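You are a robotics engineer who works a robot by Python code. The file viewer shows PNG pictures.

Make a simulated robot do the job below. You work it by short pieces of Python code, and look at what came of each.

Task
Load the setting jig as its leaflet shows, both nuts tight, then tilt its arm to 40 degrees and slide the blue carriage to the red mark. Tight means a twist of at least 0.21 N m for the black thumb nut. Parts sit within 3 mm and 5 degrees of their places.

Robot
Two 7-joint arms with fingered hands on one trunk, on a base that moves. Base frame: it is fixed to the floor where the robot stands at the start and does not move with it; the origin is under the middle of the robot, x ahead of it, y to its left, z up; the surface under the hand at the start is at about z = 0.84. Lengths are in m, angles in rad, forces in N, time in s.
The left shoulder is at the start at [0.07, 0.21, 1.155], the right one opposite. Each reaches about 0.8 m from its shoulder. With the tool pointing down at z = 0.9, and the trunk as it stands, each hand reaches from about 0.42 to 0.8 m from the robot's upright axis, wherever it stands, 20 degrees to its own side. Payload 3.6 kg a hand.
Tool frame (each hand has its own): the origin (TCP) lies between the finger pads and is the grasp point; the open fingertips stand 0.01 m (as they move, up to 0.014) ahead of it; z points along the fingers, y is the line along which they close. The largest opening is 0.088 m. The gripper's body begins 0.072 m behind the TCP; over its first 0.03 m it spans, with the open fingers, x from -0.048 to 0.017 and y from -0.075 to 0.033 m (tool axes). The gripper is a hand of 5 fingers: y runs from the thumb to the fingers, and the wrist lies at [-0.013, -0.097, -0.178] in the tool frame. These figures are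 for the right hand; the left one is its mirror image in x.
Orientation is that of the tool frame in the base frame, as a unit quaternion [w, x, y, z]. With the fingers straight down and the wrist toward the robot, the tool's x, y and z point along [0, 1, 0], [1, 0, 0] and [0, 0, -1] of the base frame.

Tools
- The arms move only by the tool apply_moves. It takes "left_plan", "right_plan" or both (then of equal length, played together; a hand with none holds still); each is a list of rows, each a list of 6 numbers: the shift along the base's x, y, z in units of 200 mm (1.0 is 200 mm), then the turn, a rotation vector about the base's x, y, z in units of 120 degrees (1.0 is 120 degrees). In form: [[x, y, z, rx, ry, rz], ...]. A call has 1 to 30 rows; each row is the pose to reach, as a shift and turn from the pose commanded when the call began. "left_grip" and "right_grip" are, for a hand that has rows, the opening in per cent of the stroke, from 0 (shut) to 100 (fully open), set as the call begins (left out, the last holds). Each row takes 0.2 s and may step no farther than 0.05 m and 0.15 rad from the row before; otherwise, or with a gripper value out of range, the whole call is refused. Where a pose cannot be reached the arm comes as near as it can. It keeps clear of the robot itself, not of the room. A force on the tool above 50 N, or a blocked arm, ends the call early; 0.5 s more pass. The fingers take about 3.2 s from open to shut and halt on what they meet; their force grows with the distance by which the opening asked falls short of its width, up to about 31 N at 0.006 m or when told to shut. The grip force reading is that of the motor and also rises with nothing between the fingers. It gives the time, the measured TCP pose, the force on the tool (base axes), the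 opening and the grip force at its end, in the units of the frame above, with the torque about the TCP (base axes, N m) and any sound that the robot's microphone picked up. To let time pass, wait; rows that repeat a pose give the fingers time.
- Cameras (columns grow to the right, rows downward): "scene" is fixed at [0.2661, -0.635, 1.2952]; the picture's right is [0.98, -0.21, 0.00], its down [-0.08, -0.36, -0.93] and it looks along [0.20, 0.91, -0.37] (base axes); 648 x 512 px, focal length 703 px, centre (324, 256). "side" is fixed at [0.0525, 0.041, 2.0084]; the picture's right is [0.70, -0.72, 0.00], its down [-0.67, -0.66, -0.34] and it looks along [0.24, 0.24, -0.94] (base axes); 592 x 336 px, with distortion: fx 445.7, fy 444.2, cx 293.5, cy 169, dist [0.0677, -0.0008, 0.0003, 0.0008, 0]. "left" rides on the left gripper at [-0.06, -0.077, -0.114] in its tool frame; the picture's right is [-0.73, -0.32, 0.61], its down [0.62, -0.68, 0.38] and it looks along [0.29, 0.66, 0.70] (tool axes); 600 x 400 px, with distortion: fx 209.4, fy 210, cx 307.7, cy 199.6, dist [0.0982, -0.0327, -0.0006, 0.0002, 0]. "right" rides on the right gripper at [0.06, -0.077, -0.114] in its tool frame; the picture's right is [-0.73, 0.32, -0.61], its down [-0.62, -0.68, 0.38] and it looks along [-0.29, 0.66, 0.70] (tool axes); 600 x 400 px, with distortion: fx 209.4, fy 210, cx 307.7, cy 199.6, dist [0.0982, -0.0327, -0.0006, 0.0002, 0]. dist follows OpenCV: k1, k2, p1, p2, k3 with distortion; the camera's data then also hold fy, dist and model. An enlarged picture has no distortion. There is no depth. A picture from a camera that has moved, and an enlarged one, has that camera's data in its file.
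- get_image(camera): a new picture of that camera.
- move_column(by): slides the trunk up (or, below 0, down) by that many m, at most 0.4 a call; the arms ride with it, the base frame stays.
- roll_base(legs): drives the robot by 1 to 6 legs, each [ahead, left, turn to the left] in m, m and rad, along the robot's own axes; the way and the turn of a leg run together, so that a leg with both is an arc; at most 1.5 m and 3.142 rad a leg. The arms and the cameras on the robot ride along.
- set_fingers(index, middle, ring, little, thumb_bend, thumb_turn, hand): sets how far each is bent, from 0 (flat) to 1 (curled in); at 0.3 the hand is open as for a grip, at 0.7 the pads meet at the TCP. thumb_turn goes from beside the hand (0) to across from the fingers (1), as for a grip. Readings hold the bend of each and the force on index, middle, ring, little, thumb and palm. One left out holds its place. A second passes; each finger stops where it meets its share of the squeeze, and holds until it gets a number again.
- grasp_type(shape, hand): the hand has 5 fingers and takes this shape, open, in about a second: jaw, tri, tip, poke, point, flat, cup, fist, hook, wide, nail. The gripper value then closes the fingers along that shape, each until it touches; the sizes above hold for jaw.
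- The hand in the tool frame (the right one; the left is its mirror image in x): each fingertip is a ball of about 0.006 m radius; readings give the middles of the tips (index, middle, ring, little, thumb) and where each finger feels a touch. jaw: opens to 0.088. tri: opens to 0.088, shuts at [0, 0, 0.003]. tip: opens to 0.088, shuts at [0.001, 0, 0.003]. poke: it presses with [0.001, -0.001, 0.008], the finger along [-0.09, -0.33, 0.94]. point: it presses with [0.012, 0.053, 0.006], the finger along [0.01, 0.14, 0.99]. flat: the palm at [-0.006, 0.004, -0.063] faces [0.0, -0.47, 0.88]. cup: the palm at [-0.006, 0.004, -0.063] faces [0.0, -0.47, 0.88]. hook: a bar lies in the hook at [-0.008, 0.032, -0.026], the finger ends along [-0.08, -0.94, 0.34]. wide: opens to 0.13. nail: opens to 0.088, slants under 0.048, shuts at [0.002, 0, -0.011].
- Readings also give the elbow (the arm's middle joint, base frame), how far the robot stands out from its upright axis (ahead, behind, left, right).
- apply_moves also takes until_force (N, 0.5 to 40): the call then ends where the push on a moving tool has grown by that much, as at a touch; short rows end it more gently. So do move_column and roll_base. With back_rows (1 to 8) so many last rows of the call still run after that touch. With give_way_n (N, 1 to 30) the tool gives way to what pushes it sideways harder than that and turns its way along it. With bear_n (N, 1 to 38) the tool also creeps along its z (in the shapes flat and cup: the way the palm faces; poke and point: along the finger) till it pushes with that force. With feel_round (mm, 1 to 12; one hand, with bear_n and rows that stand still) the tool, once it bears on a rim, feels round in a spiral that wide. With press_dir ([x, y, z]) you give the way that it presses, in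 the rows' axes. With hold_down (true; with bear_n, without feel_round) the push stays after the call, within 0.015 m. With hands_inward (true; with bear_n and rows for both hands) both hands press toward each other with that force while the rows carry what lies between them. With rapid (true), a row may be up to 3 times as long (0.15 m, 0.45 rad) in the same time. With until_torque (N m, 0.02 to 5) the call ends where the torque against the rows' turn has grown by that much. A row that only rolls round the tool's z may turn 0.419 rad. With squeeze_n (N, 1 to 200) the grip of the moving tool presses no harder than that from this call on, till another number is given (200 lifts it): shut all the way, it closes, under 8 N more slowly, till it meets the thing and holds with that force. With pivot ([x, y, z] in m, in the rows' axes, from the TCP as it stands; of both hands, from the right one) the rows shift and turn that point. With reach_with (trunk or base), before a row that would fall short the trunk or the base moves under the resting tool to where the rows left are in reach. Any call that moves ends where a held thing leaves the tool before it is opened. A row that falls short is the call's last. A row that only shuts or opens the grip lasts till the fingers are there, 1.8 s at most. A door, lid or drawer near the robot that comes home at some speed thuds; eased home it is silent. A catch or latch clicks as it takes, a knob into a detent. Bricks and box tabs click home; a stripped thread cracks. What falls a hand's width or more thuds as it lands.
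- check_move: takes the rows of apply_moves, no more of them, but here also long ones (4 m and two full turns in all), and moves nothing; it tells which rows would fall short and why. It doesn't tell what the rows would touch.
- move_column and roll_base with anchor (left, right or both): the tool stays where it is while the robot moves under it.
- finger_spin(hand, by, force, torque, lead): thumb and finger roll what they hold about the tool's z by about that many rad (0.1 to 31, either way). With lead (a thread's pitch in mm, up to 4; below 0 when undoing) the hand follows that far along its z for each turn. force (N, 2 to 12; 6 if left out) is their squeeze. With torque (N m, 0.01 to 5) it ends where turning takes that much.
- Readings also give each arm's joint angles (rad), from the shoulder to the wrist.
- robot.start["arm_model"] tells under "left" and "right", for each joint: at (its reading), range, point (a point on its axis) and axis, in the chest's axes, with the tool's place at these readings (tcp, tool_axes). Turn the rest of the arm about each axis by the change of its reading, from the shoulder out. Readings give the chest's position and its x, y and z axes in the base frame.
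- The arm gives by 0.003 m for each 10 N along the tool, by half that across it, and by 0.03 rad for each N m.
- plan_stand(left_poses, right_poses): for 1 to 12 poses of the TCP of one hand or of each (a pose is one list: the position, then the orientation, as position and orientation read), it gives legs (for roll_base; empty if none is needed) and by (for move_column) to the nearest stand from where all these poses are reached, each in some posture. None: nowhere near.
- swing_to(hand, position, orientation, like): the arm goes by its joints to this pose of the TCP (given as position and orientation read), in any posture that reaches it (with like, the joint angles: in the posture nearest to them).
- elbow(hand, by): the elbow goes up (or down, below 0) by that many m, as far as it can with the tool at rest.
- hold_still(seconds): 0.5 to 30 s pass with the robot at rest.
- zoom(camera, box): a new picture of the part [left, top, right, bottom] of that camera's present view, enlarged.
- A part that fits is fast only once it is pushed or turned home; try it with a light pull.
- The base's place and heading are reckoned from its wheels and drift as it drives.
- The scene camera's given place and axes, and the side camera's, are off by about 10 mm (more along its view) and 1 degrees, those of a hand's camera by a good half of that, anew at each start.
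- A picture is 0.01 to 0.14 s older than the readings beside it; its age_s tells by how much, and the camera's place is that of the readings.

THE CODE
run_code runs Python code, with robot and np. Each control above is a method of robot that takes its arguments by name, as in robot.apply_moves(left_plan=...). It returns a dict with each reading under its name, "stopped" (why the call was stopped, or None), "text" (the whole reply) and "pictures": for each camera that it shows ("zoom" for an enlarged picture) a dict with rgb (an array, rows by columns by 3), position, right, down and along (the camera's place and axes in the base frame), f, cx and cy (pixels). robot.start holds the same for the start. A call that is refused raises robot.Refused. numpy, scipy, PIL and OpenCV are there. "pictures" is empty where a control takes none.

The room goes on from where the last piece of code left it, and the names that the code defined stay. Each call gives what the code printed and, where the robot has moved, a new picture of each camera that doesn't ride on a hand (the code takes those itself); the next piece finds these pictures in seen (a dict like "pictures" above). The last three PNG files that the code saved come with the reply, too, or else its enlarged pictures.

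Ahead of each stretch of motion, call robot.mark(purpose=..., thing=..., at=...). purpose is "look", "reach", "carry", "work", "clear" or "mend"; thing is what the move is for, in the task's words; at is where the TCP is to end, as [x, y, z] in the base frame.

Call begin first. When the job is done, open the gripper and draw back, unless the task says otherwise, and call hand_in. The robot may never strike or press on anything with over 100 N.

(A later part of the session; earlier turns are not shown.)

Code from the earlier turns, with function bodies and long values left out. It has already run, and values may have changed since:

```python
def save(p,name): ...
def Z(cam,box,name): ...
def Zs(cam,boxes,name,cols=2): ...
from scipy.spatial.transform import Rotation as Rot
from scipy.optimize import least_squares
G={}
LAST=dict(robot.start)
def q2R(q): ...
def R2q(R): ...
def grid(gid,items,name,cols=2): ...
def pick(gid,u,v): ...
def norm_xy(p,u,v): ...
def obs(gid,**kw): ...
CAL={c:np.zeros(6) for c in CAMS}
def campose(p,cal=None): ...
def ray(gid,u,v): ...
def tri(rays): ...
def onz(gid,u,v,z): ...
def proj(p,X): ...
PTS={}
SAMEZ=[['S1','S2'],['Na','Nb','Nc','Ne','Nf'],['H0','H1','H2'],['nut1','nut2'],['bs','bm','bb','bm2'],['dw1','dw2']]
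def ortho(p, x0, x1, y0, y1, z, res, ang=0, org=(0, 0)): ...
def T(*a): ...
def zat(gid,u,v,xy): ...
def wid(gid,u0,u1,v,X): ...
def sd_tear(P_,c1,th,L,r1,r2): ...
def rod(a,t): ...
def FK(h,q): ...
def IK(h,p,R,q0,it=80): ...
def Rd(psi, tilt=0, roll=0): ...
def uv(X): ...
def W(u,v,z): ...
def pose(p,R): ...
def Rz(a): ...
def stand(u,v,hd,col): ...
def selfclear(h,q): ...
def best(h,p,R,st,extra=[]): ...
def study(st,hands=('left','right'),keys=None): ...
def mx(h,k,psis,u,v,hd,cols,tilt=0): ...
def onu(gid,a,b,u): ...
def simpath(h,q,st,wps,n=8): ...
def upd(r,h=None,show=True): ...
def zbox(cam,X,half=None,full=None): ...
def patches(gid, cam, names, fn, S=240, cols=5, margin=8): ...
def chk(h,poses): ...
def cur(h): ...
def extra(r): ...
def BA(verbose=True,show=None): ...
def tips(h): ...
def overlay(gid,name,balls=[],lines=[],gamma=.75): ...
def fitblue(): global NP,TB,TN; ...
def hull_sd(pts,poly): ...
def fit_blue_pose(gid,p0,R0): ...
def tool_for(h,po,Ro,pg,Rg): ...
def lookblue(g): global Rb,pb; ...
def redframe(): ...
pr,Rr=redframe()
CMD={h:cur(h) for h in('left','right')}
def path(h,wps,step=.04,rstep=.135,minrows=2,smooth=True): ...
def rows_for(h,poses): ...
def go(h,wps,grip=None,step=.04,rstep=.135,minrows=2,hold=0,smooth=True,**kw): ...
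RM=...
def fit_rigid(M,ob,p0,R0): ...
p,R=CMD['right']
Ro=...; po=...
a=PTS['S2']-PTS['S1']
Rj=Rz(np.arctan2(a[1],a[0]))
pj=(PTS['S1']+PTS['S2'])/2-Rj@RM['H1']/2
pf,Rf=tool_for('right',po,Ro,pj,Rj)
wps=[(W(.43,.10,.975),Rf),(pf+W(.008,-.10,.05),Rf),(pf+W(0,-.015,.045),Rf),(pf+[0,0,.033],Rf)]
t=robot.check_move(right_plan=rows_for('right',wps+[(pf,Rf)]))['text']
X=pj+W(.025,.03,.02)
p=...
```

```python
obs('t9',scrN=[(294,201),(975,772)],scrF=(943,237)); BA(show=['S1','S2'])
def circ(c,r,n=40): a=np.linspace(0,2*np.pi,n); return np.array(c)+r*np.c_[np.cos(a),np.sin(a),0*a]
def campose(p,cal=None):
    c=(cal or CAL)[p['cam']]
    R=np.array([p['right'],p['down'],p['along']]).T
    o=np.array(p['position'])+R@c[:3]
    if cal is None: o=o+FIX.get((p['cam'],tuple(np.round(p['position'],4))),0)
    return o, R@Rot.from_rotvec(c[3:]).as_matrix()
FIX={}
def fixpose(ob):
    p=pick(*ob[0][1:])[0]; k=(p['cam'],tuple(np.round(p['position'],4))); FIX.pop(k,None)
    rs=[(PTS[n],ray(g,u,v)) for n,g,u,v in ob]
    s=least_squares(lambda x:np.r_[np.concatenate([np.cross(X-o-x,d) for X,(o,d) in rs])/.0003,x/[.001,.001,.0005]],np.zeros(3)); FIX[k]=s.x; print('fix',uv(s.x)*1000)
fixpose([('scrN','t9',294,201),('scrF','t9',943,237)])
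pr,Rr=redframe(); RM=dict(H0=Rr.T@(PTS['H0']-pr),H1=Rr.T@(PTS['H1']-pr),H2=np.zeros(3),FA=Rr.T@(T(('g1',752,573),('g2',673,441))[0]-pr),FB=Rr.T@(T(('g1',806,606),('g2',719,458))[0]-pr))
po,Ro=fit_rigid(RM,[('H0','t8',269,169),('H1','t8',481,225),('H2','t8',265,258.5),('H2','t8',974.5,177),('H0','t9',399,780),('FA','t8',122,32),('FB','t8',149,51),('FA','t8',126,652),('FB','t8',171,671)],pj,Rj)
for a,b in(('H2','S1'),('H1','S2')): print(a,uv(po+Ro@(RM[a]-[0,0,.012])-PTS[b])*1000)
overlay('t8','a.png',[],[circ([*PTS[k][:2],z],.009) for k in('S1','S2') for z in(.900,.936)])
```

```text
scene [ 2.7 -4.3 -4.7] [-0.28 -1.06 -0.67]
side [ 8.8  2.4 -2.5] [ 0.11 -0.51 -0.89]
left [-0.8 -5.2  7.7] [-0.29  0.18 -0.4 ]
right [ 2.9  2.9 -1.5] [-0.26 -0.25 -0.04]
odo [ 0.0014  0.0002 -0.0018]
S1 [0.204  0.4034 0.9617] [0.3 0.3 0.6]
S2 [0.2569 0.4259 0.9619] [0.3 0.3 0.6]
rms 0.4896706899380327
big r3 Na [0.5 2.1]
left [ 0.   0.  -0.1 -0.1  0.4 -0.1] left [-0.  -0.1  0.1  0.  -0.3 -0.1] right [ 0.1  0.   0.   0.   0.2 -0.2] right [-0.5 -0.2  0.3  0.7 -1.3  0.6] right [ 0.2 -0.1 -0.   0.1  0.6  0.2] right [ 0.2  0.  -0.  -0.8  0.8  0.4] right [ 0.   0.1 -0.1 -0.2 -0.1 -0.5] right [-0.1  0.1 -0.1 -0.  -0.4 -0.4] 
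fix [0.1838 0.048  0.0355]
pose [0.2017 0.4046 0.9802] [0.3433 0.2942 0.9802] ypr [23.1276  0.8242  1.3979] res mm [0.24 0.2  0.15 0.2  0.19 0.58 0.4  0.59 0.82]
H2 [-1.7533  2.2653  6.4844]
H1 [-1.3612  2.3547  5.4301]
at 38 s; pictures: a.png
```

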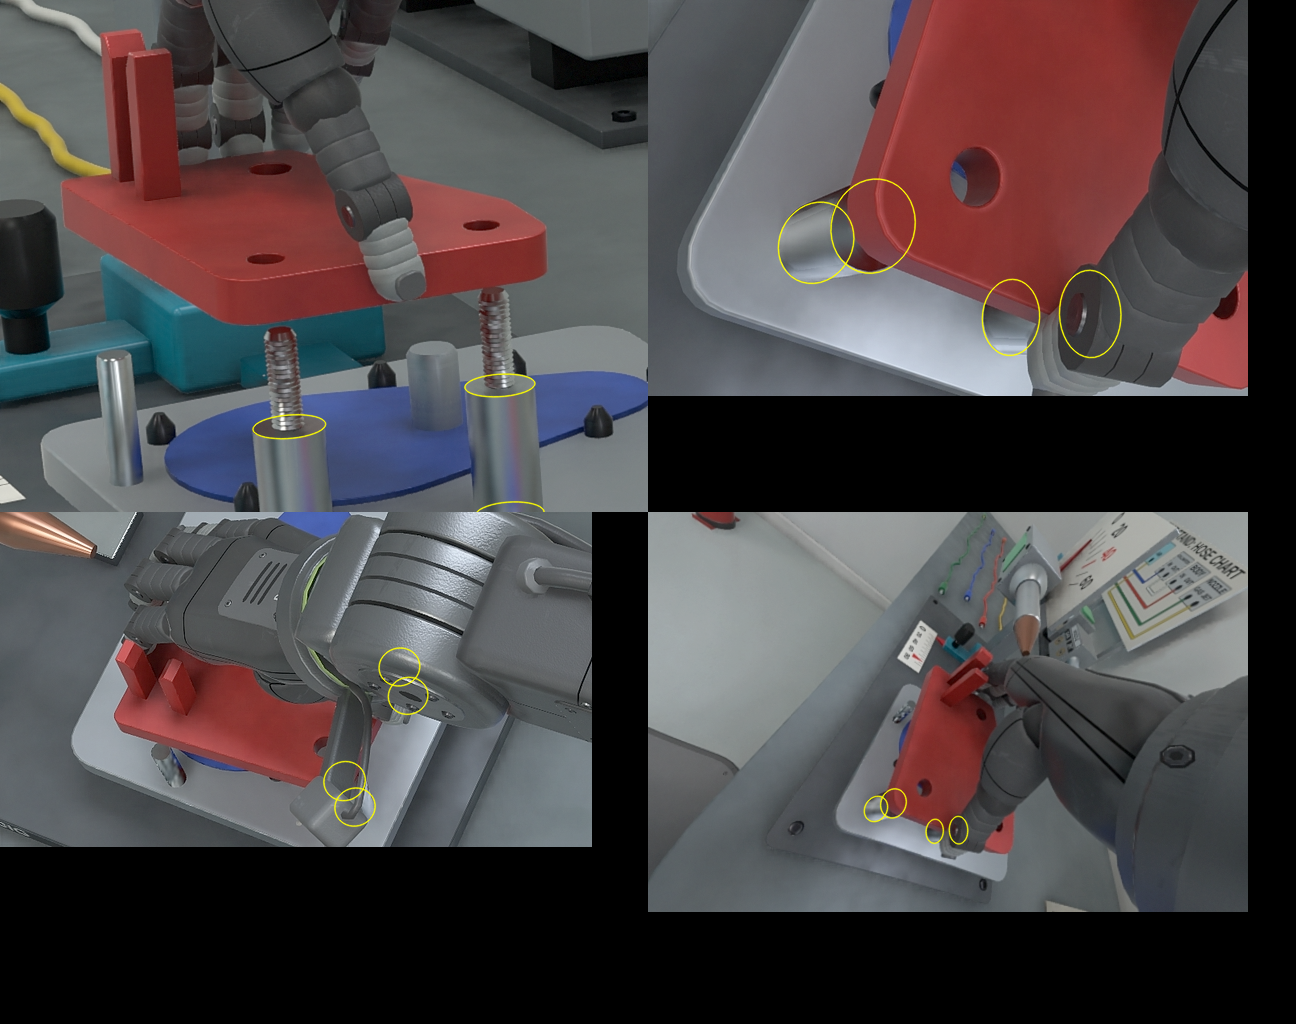

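```python
a=PTS['S2']-PTS['S1']; Rj=Rz(np.arctan2(a[1],a[0])); pj=(PTS['S1']+PTS['S2'])/2-Rj@RM['H1']/2; pj[2]=.948
pf,Rf=tool_for('right',po,Ro,pj,Rj)
r=go('right',[(pf+[0,0,.0275],Rf)],minrows=3)
e=cur('right')[0]-pf; print(uv(e))
if np.linalg.norm(e[:2])<.0013:
    r=go('right',[(pf+[0,0,.012],Rf)],step=.003,until_force=5)
X=pj+W(.025,.03,.02)
grid('t8',[zbox('scene',X,54),zbox('right',pj+[0,0,.01],90)],'a.png'); print(uv(cur('right')[0]-pf))
```

```text
stopped: None t 38.7
right p [0.2036, 0.4443, 0.9682] uv [0.3604 0.3301 0.9682] psi 105.4 z [-0.015 -0.006 -1.   ] F [-0.1, 1.1, -2.8] T [0.01, 0.03, -0.01] gap 0.0958 ff [15.7, 13.1, 0.0, 0.1, 28.1, 0.1]
  | right joints allow a turn about the tool's z of: [1.745, -1.396]
rows 3 err uv mm [ 0.3  1.4 -0.1] q [1.785, 0.194, -1.817, 1.81, 1.627, -0.689, 0.195] chest [-0.1083, 0.1612, 1.1543]
[0.0003 0.0014 0.0274]
[0.0003 0.0014 0.0274]
at 39 s; pictures: scene, side, a.png
```

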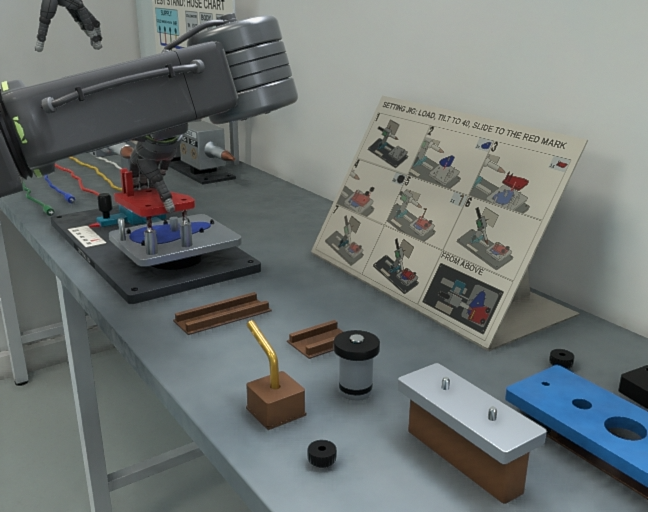

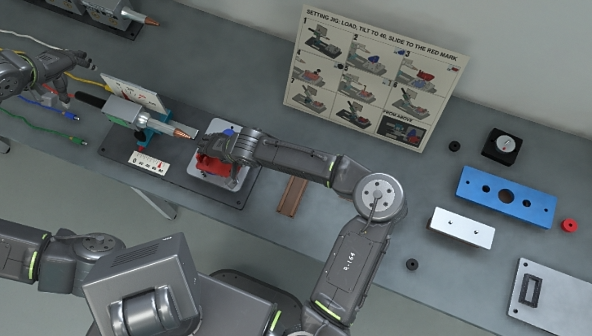

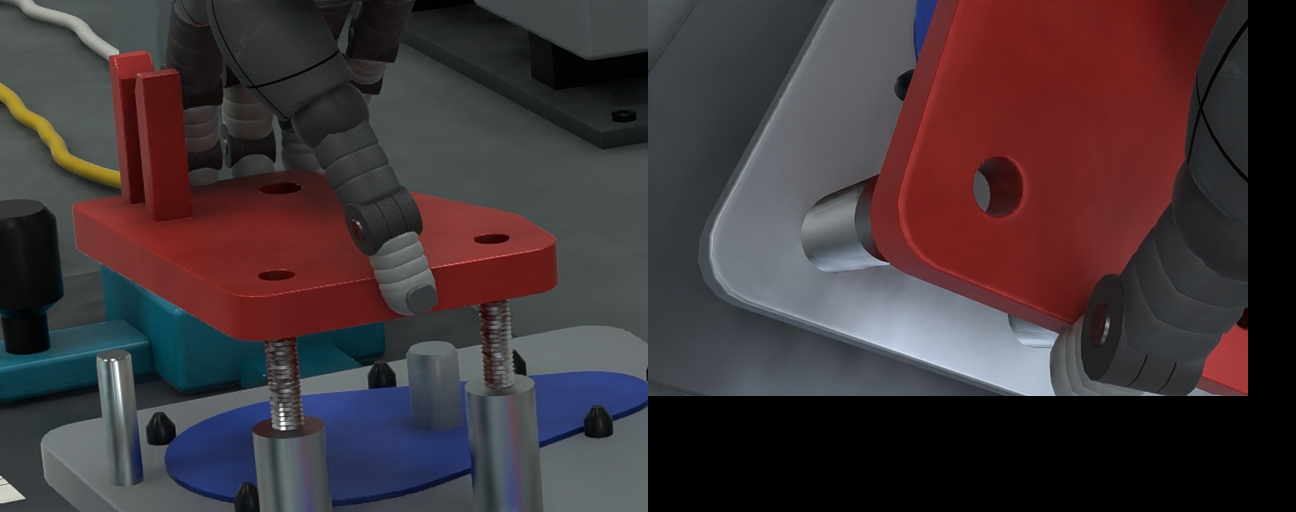

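```python
def rel(h,d,R=None):
    return (CMD[h][0]+np.array(d),CMD[h][1] if R is None else R)
e=cur('right')[0]-pf; e[2]=0
r=go('right',[rel('right',-e+[0,0,-.0007]),rel('right',-e+[0,0,-.016])],step=.002,until_force=5)
X=pj+W(.025,.03,.02)
grid('t8',[zbox('scene',X,54),zbox('right',pj+[0,0,.01],90)],'a.png'); print(uv(cur('right')[0]-pf))
```

```text
stopped: None t 41.0
right p [0.2033, 0.442, 0.9528] uv [0.3593 0.3281 0.9528] psi 105.4 z [-0.013 -0.008 -1.   ] F [-2.1, 1.1, -2.4] T [-0.03, 0.0, 0.07] gap 0.0958 ff [16.2, 13.4, 0.0, 0.1, 27.2, 0.0]
  | right joints allow a turn about the tool's z of: [1.92, -1.396]
rows 10 err uv mm [-0.7  0.2  0.5] q [1.759, 0.195, -1.84, 1.815, 1.583, -0.667, 0.209] chest [-0.1092, 0.1614, 1.1549]
[-0.0009 -0.0006  0.012 ]
at 41 s; pictures: scene, side, a.png
```

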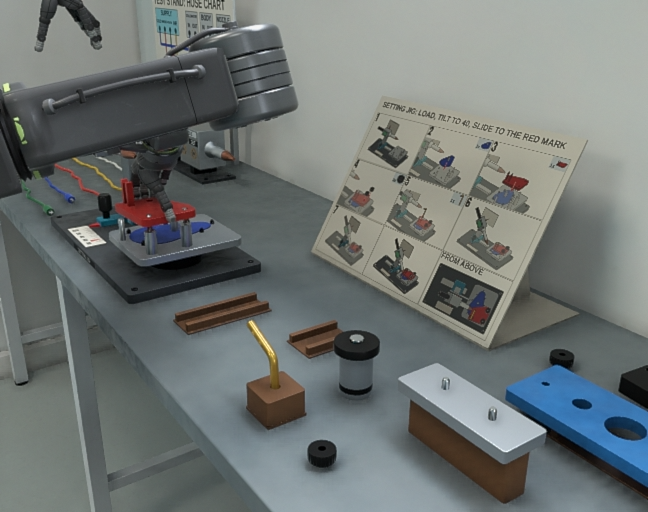

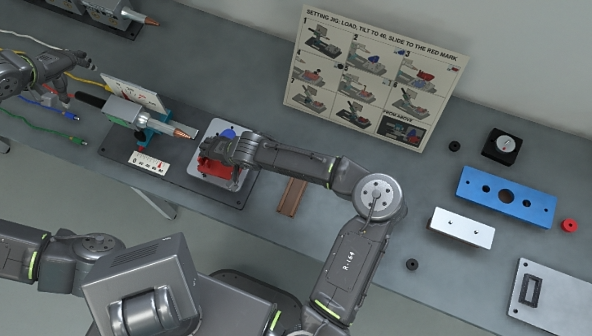

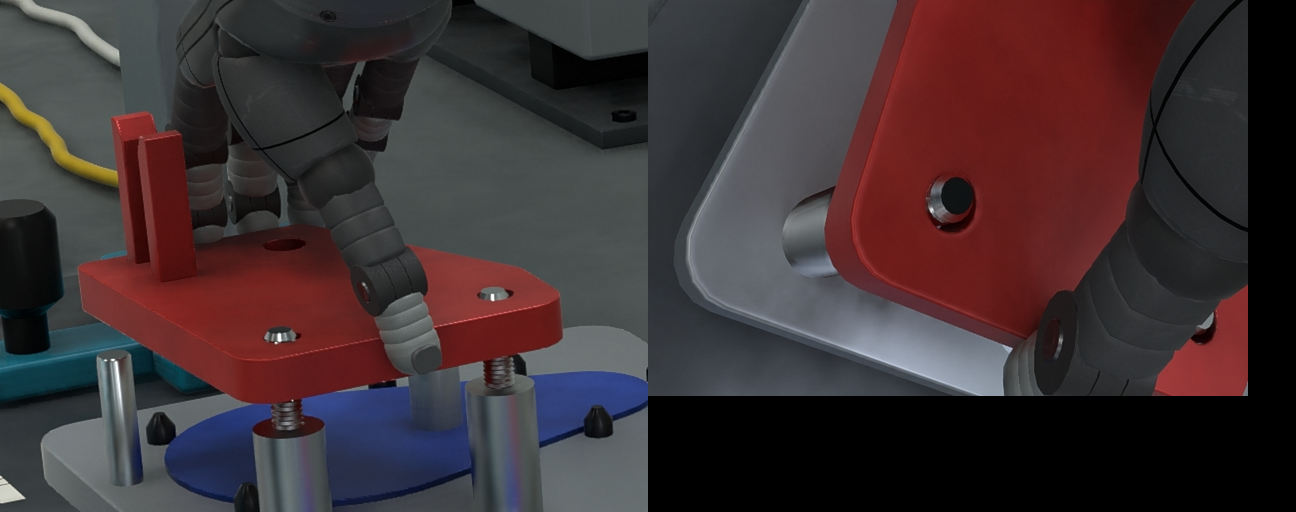

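```python
r=go('right',[rel('right',W(0,.0005,-.0145))],step=.003,until_force=6)
print(uv(cur('right')[0]-pf))
if (cur('right')[0]-pf)[2]<.002:
    robot.mark(purpose='clear',thing='red plate',at=(pf+[0,0,.04]).tolist())
    r=upd(robot.apply_moves(right_plan=[[0]*6],right_grip=90),'right')
grid('t8',[zbox('scene',X,54),zbox('right',pj+[0,0,.01],90),zbox('scene',PTS['nut1']),zbox('side',PTS['nut1'])],'a.png'); print(LAST['right_fingertips'])
```

```text
stopped: stopped in row 6 (right hand): the force on the tool changed by as much as was asked; the commanded pose now lies on the row's line, as far along as the tool got t 43.0
right p [0.2042, 0.4421, 0.9399] uv [0.3601 0.3278 0.9399] psi 105.3 z [-0.013 -0.008 -1.   ] F [-0.7, 0.7, 0.1] T [-0.02, -0.06, -0.02] gap 0.0959 ff [15.7, 12.9, 0.0, 0.0, 28.2, 0.0]
  | right joints allow a turn about the tool's z of: [1.92, -1.396]
  | stopped in row 6 (right hand): the force on the tool changed by as much as was asked; the commanded pose now lies on the row's line, as far along as the tool got
rows 6 err uv mm [ 0.5 -0.6  1.9] q [1.751, 0.183, -1.869, 1.808, 1.56, -0.639, 0.223] chest [-0.1095, 0.1618, 1.1556]
[ 0.     -0.0009 -0.0009]
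stopped: None t 45.0
right p [0.2044, 0.4422, 0.94] uv [0.3604 0.3278 0.94  ] psi 105.4 z [-0.013 -0.006 -1.   ] F [-0.1, 0.5, 0.4] T [-0.05, -0.01, 0.01] gap 0.1171 ff [0.0, 0.1, 0.0, 0.0, 0.0, 0.1]
[[0.0055, 0.0644, -0.0061], [-0.0088, 0.064, -0.0064], [-0.0227, 0.0657, -0.009], [-0.0373, 0.0605, -0.0264], [0.0001, -0.0647, -0.0073]]
at 45 s; pictures: scene, side, a.png
```

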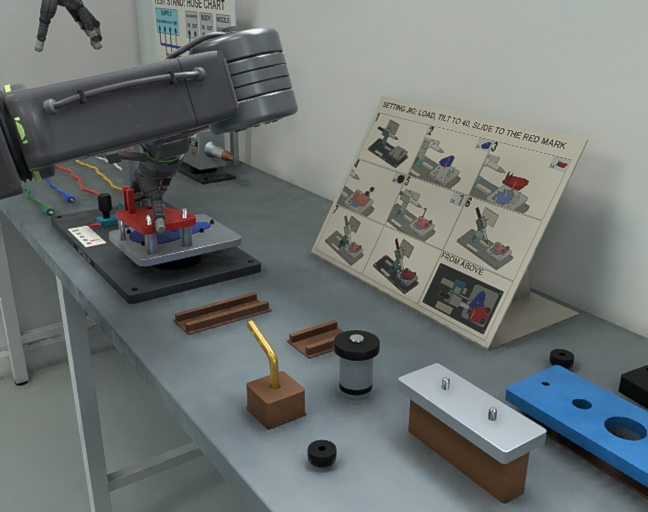

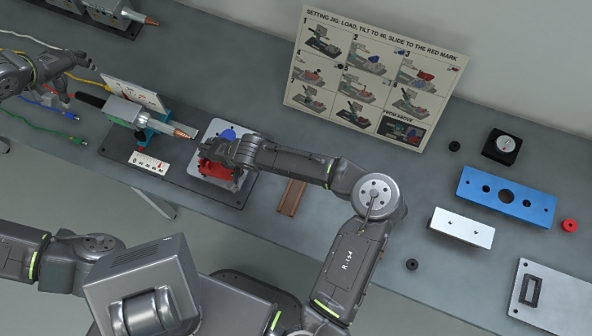

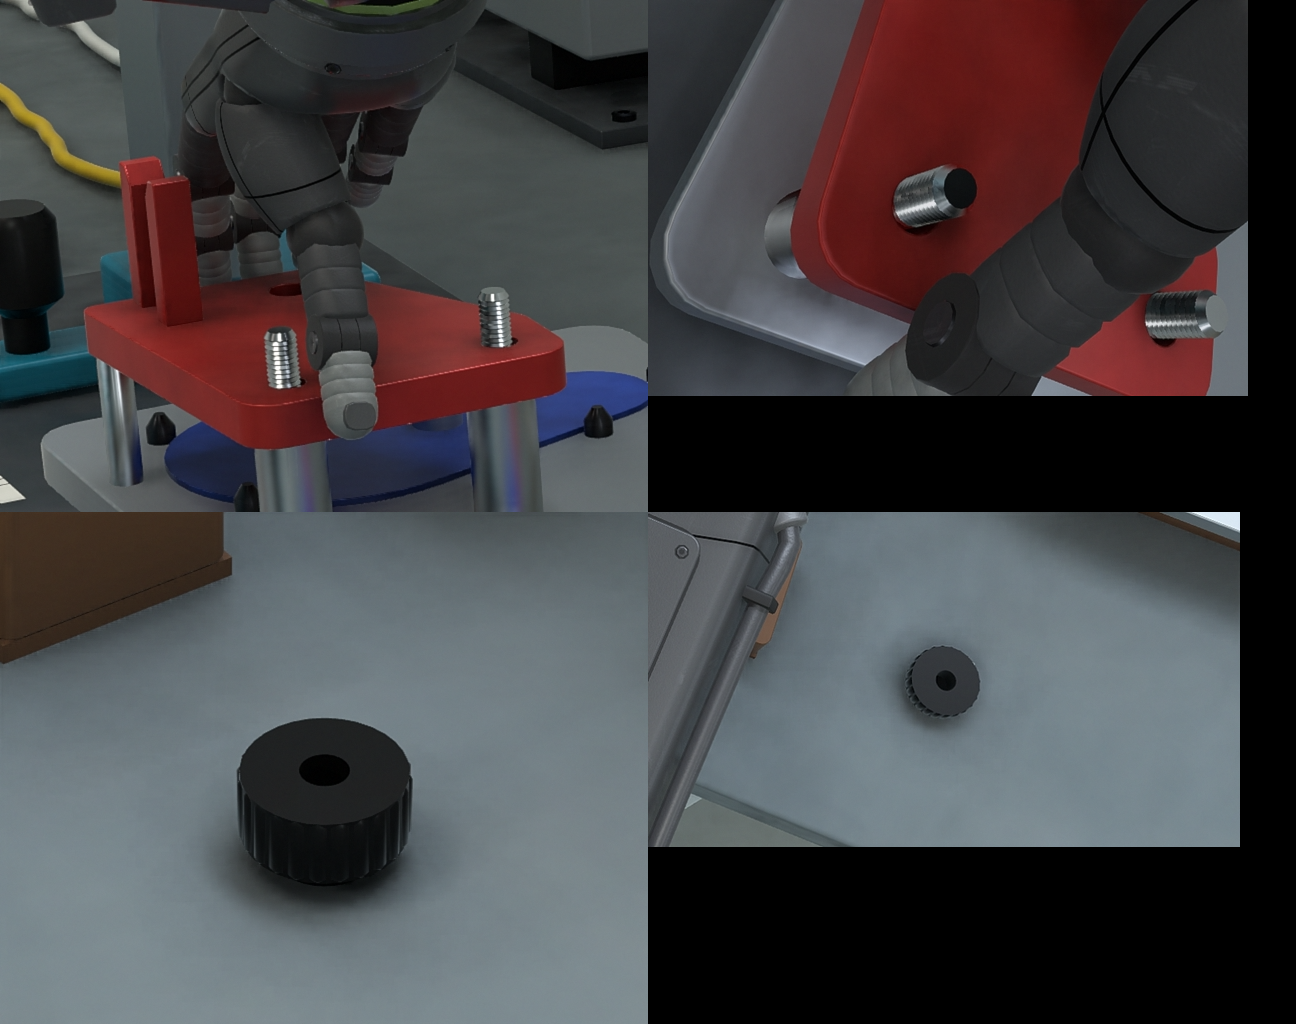

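```python
obs('t8',S1=(960,188),S2=(1215,313)); BA(show=['S1','S2','nut1'])
n1=PTS['nut1'].copy(); p,R=CMD['right']
robot.mark(purpose='reach',thing='black thumb nut',at=[n1[0],n1[1],.853])
r=go('right',[(p+W(.002,0,.028),R),(p+W(.008,-.05,.048),Rd(104)),(W(.36,-.08,.985),Rd(85)),(np.r_[n1[:2],.92],Rd(80))])
r=upd(robot.grasp_type(shape='tip',hand='right'),'right'); print(LAST['right_fingertips'])
f=patches('r5','right',['nut1','blk','cyl','dw1','dw2','S1','S2','scrN'],'a.png'); save(f,'b.png')
grid('j1',[zbox('scene',pj+W(.025,.03,0),54),zbox('side',pj+W(.025,.03,0)),zbox('left',pj+W(.025,.05,0),70)],'c.png');
```

```text
scene [ 2.7 -4.1 -6.9] [-0.26 -1.05 -0.67]
side [ 8.3  2.5 -5. ] [ 0.11 -0.49 -0.88]
left [-1.8 -4.7  7.1] [-0.28  0.18 -0.39]
right [ 2.9  2.9 -2.2] [-0.26 -0.23 -0.02]
odo [ 0.0017 -0.0005 -0.0017]
S1 [0.2036 0.4037 0.9618] [0.3 0.3 0.6]
S2 [0.2566 0.4263 0.962 ] [0.3 0.3 0.6]
nut1 [ 0.3807 -0.0644  0.857 ] [0.6 0.6 0.7]
rms 0.498311831894791
left [ 0.   0.  -0.1 -0.1  0.3 -0.1] left [-0.  -0.   0.1  0.  -0.2 -0.1] right [-0.   0.7 -0.3 -0.9  0.1  0.1] right [ 0.1 -0.2  0.2  1.1  0.3 -0.2] right [-0.6 -0.3  0.2  0.9 -1.1  0.6] right [ 0.2 -0.1  0.1 -0.3  0.4  0.1] right [ 0.3 -0.  -0.  -0.6  1.   0.4] right [ 0.1  0.  -0.2 -0.   0.  -0.4] right [-0.2  0.1  0.  -0.2 -0.7 -0.6] 
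stopped: None t 48.8
right p [0.3803, -0.0634, 0.9202] uv [ 0.3257 -0.2064  0.9202] psi 79.9 z [ 0.004  0.002 -1.   ] F [-0.4, 0.2, 0.5] T [0.03, -0.04, 0.02] gap 0.118 ff [0.0, 0.0, 0.0, 0.0, 0.0, 0.0]
  | right joints allow a turn about the tool's z of: [1.745, -0.698]
rows 16 err uv mm [0.  1.  0.2] q [1.868, 1.794, -1.998, 1.986, 1.97, -1.04, -0.955] chest [-0.1095, 0.1593, 1.1552]
stopped: None t 49.6
right p [0.3804, -0.0634, 0.9204] uv [ 0.3257 -0.2064  0.9204] psi 79.9 z [ 0.004 -0.    -1.   ] F [0.7, 0.3, -0.3] T [0.06, -0.04, -0.01] gap 0.083 ff [0.1, 0.0, 0.0, 0.0, 0.1, 0.0]
[[-0.001, 0.0503, 0.0019], [-0.0066, -0.0021, -0.0359], [-0.0217, -0.0056, -0.0432], [-0.0308, -0.0054, -0.0452], [0.0012, -0.0509, 0.0011]]
at 50 s; pictures: scene, side, a.png, b.png, c.png
```

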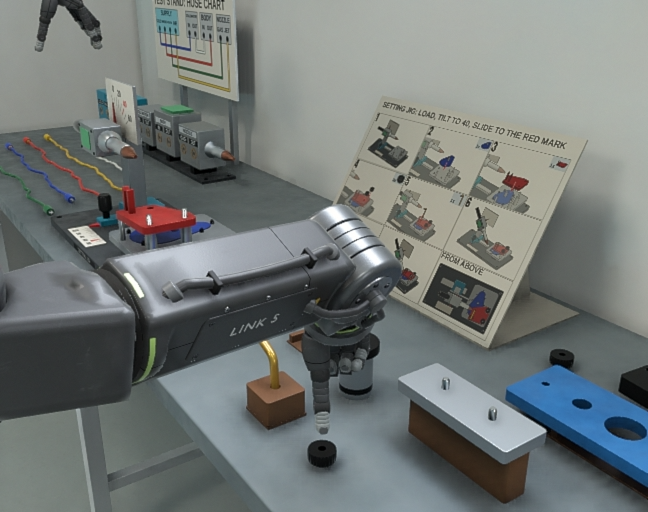

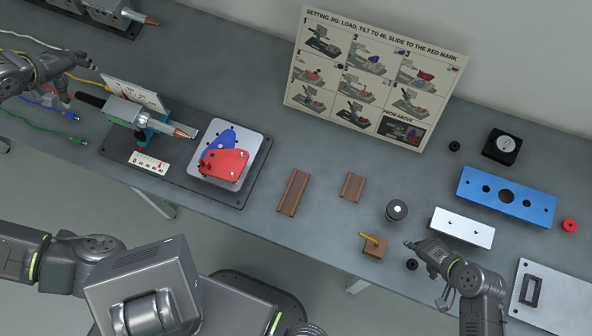

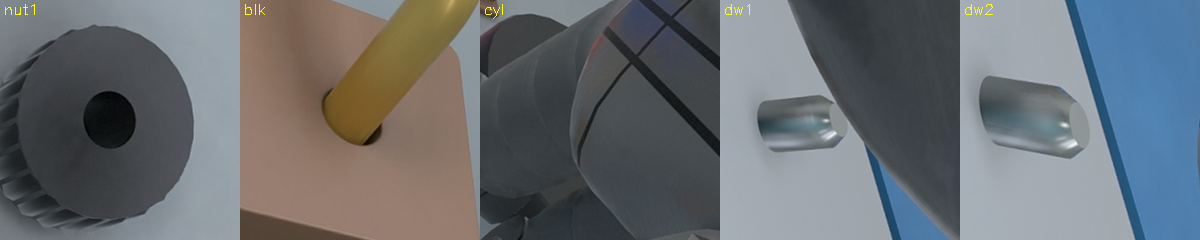

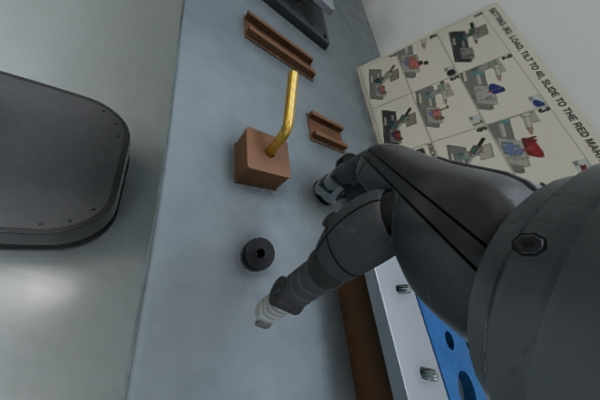

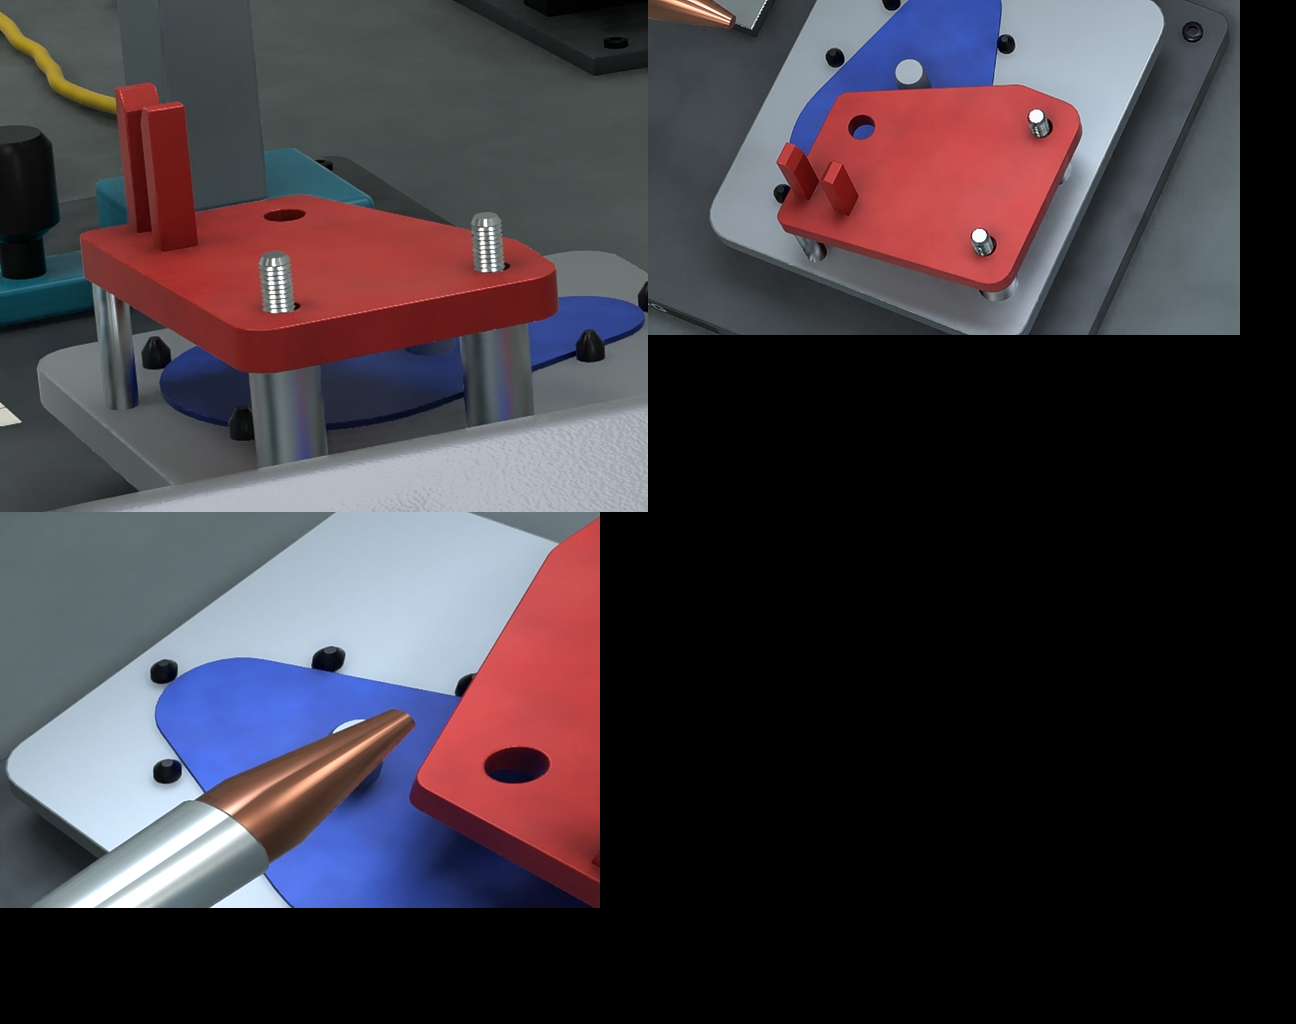

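```python
obs('r5',nut1=(109,120),blk=(352,117),dw1=(838,120),dw2=(1080,125)); BA(show=['S1','S2','nut1','nut2','blk'])
n1=onz('r5',109,120,PTS['nut1'][2]); print(n1)
R=Rd(80); pg=np.r_[n1[:2],.8543]-R[:,0]*.0005
r=go('right',[(pg+[0,0,.03],R),(pg,R)],grip=48,step=.016,hold=1)
p,Rt=cur('right'); print('nut in tool',Rt.T@(n1-p),LAST['right_fingertips'])
grid('t9',[zbox('scene',n1),zbox('right',n1,60)],'a.png');
```

```text
scene [-0.4 -4.6 -8. ] [-0.3  -0.87 -0.62]
side [ 6.6  3.  -5.3] [ 0.13 -0.4  -0.73]
left [-2.3 -5.   7.7] [-0.17  0.22 -0.3 ]
right [ 2.9  2.8 -2.2] [-0.34 -0.17  0.11]
odo [ 0.0007 -0.0008 -0.0021]
S1 [0.2038 0.4039 0.9617] [0.2 0.3 0.6]
S2 [0.2569 0.4264 0.9619] [0.3 0.3 0.6]
blk [0.3452 0.031  0.8744] [0.3 0.5 0.7]
nut1 [ 0.3794 -0.0649  0.8571] [0.4 0.4 0.7]
nut2 [0.7143 0.0632 0.8571] [0.6 0.6 0.7]
rms 0.5168975275696849
big g5 dw2 [ 2.  -0.9]
big r3 Na [0.4 2.1]
left [ 0.   0.  -0.1 -0.2  0.3  0. ] left [-0.  -0.1  0.1  0.1 -0.3 -0.1] right [ 0.1  0.7 -0.3 -0.9  0.2  0. ] right [ 0.2 -0.2  0.2  1.   0.5 -0.4] right [-0.6 -0.3  0.1  0.7 -0.9  0.4] right [ 0.2 -0.   0.1 -0.4  0.3  0.1] right [0.1 0.1 0.3 0.2 0.2 0.5] right [ 0.1 -0.  -0.  -0.7  0.6  0.4] right [ 0.1  0.  -0.3  0.   0.1 -0.6] right [-0.6  0.1 -0.1  0.  -1.5 -0.5] 
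[ 0.3791 -0.0651  0.8571]
stopped: None t 51.3
right p [0.379, -0.0665, 0.8547] uv [ 0.3233 -0.2087  0.8547] psi 79.9 z [-0.    -0.002 -1.   ] F [1.0, 0.2, -0.3] T [0.0, -0.02, -0.01] gap 0.0417 ff [0.0, 0.1, 0.0, 0.0, 0.0, 0.1]
  | right joints allow a turn about the tool's z of: [1.92, -1.396]
rows 7 err uv mm [-1.1 -1.   0.4] q [1.77, 1.73, -2.147, 1.913, 2.012, -0.831, -1.103] chest [-0.1093, 0.1592, 1.1552]
nut in tool [ 0.0001  0.0014 -0.0024] [[-0.0002, 0.0268, 0.0032], [-0.0071, -0.0034, -0.0401], [-0.021, -0.0055, -0.0456], [-0.0306, -0.007, -0.052], [-0.0003, -0.0282, 0.0019]]
at 51 s; pictures: scene, side, a.png
```

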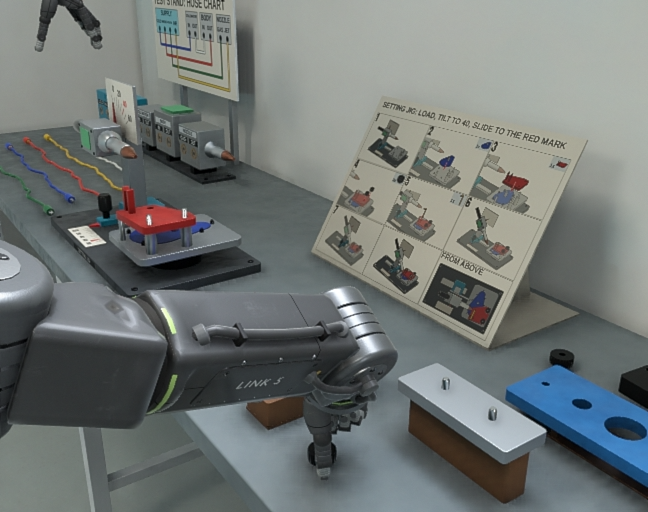

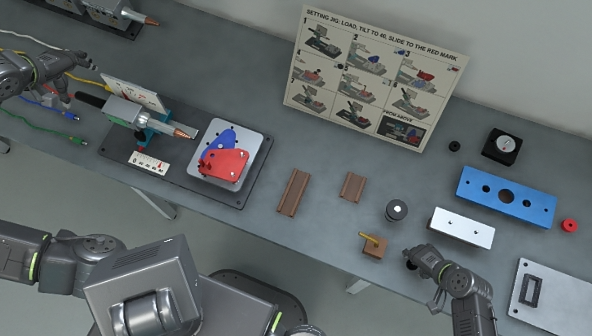

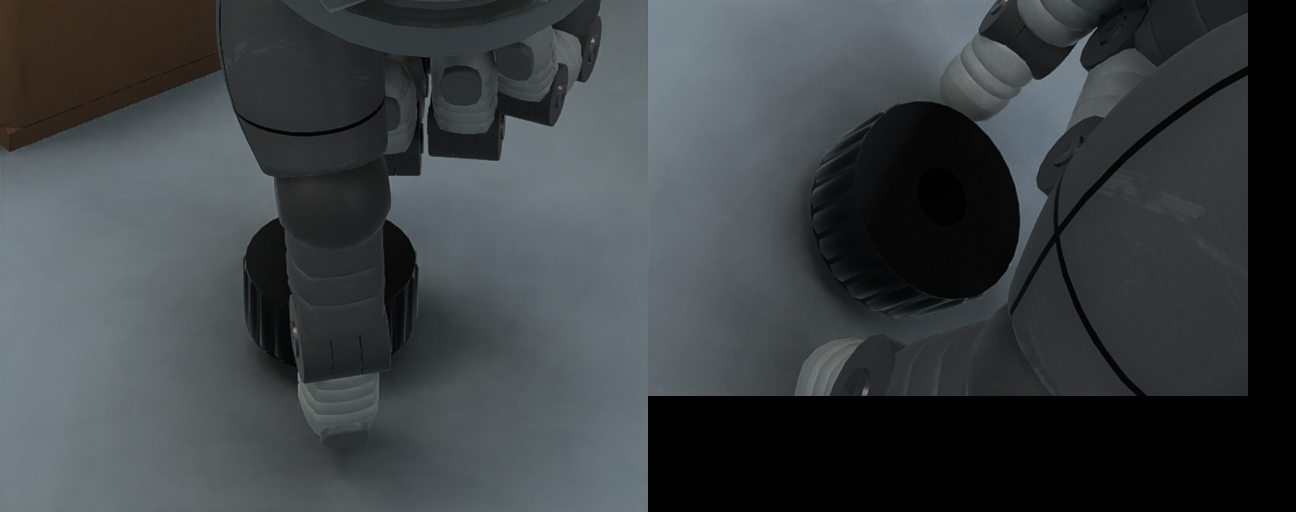

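```python
r=upd(robot.apply_moves(right_plan=[[0]*6],right_grip=0,squeeze_n=9),'right'); extra(r); print(LAST['right_fingertips'],LAST['right_finger_force'],LAST['right_touch'])
grid('t9',[zbox('scene',n1),zbox('right',n1,60)],None); overlay('t9','a.png',gamma=.5)
```

```text
stopped: None t 53.1
right p [0.3786, -0.0653, 0.8543] uv [ 0.3234 -0.2075  0.8543] psi 79.9 z [-0.    -0.002 -1.   ] F [0.0, -1.0, -0.4] T [0.02, -0.03, -0.02] gap 0.0251 ff [7.9, 0.1, 0.0, 0.1, 8.0, 0.0]
  | right joints allow a turn about the tool's z of: [1.92, -1.396]
[[-0.0002, 0.0196, 0.003], [-0.0063, -0.003, -0.0442], [-0.0203, -0.0058, -0.0504], [-0.0305, -0.0056, -0.0562], [-0.0001, -0.0163, 0.0013]] 8.6 [[-0.0002, 0.0147, 0.0041], None, None, None, [0.0015, -0.0124, 0.0024]]
at 53 s; pictures: scene, side, a.png
```

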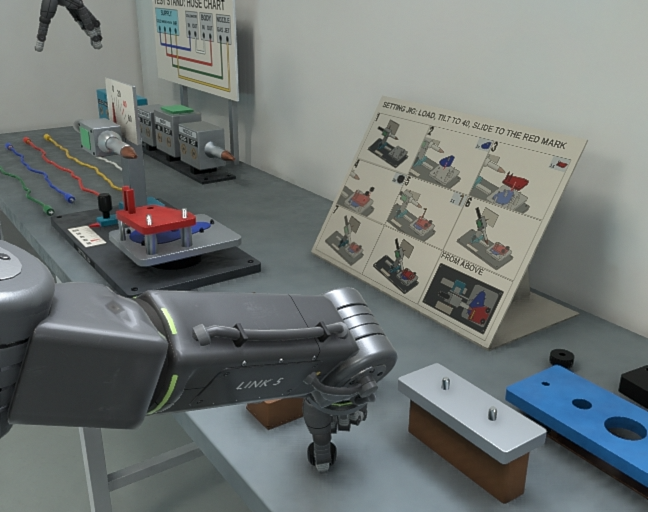

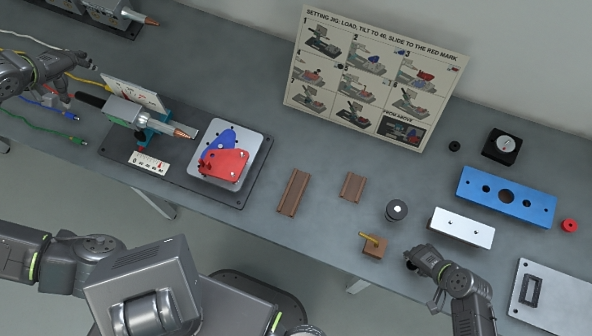

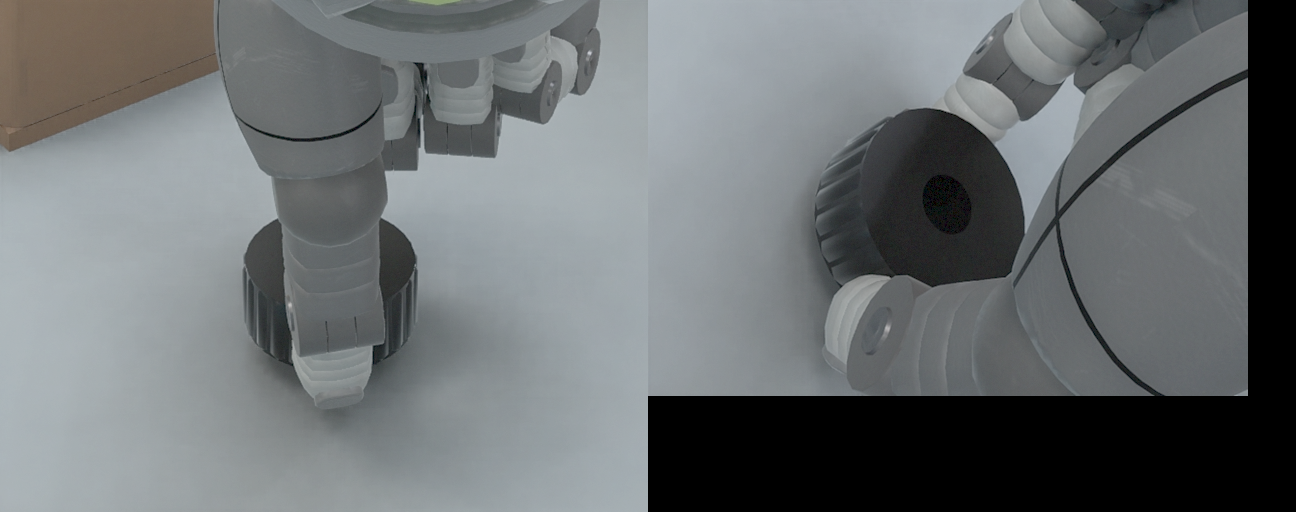

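```python
S=PTS['S1'].copy(); p,R=CMD['right']
robot.mark(purpose='carry',thing='black thumb nut',at=(S+[0,0,.013]).tolist())
r=go('right',[(p+[0,0,.03],R),(p+W(.01,.02,.11),Rd(84)),(W(.35,.0,1.0),Rd(100)),(S+W(0,-.03,.036),Rd(122)),(S+[0,0,.022],Rd(125))],step=.036,hold=1)
print(LAST['right_fingertips'],LAST['right_touch'])
X=S+[0,0,.015]
grid('n1',[zbox('scene',X),zbox('right',X,60),zbox('side',X),zbox('right',PTS['scrN'])],None); overlay('n1','a.png',[(PTS['scrN'],.0005),(S,.0005)],gamma=.5)
```

```text
stopped: None t 57.4
right p [0.203, 0.4039, 0.9833] uv [0.3442 0.2931 0.9833] psi 125.0 z [ 0.002 -0.006 -1.   ] F [-0.1, -1.0, 0.2] T [-0.02, -0.02, 0.01] gap 0.025 ff [7.6, 0.0, 0.1, 0.1, 7.5, 0.1]
  | right joints allow a turn about the tool's z of: [0.349, -1.222]
rows 19 err uv mm [-0.7  0.3 -0.4] q [1.777, 0.295, -1.772, 1.836, 1.965, -0.777, -0.396] chest [-0.1085, 0.161, 1.1541]
[[-0.0002, 0.0196, 0.003], [-0.0067, -0.0013, -0.0495], [-0.0205, -0.004, -0.0557], [-0.0309, -0.0062, -0.0599], [-0.0001, -0.0163, 0.0013]] [[-0.0004, 0.015, 0.003], None, None, None, [0.0002, -0.0131, 0.002]]
at 57 s; pictures: scene, side, a.png
```

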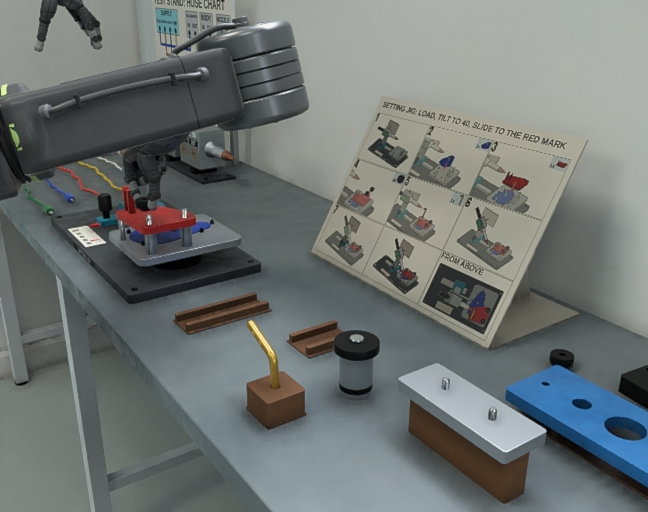

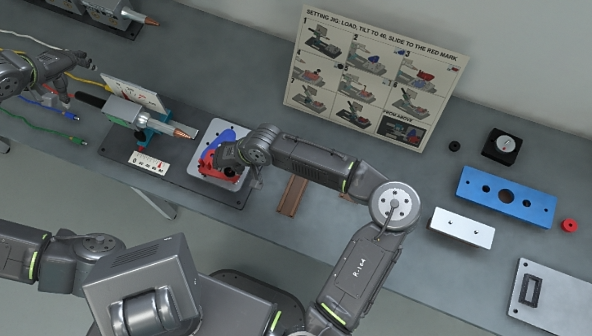

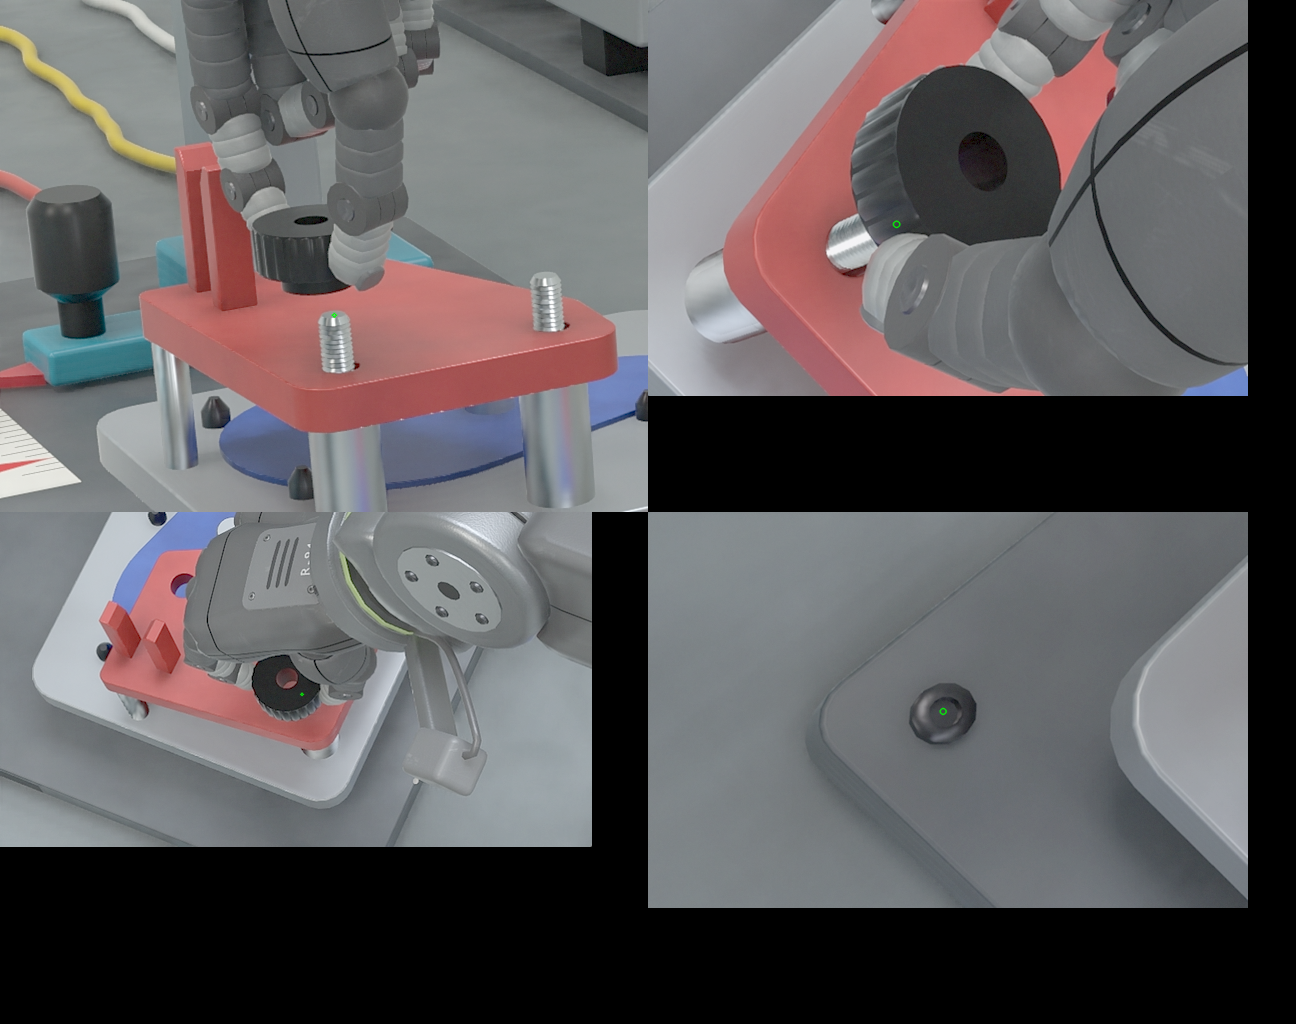

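```python
fixpose([('scrN','n1',945,711)])
c,e=T(('n1',310.5,220),('n1',983,161),('n1',286.5,677.5)); print(uv(c-S)*1000,e)
def fit_disc(c,pts):
    rs=[ray(*a) for a in pts]
    def f(x):
        n=np.array([x[0],x[1],1]); return [1000*(np.linalg.norm(o+d*((c-o)@n)/(d@n)-c)-x[2]) for o,d in rs]
    s=least_squares(f,[0,0,.0145]); n=np.array([*s.x[:2],1]); print('normal',uv(n),'r',s.x[2],np.round(s.fun,2)); return n/np.linalg.norm(n)
n=fit_disc(c,[('n1',*a) for a in [(962,66),(918,84),(897,140),(903,190),(925,228),(1010,79),(1042,115),(1060,170),(253,226),(290,236),(320,234),(310,205),(275,211)]])
p,Rt=cur('right'); print(Rt.T@(c-p))
overlay('n1','a.png',[(c,.0005)],[circ(c,.0145),circ(c-[0,0,.017],.009),circ([*S[:2],.948],.004)],gamma=.5)
```

```text
fix [-0.2106 -0.2235 -0.0153]
[-2.9793  1.6613 25.0182] [np.float64(0.31), np.float64(0.57), np.float64(0.46)]
normal [0.0145 0.0283 1.    ] r 0.014633435330645813 [-0.71 -0.06  0.53  1.14  1.02 -0.2  -0.32 -0.63 -0.25 -0.32 -1.31  0.97  0.14]
[ 0.002   0.0018 -0.0034]
at 57 s; pictures: a.png
```

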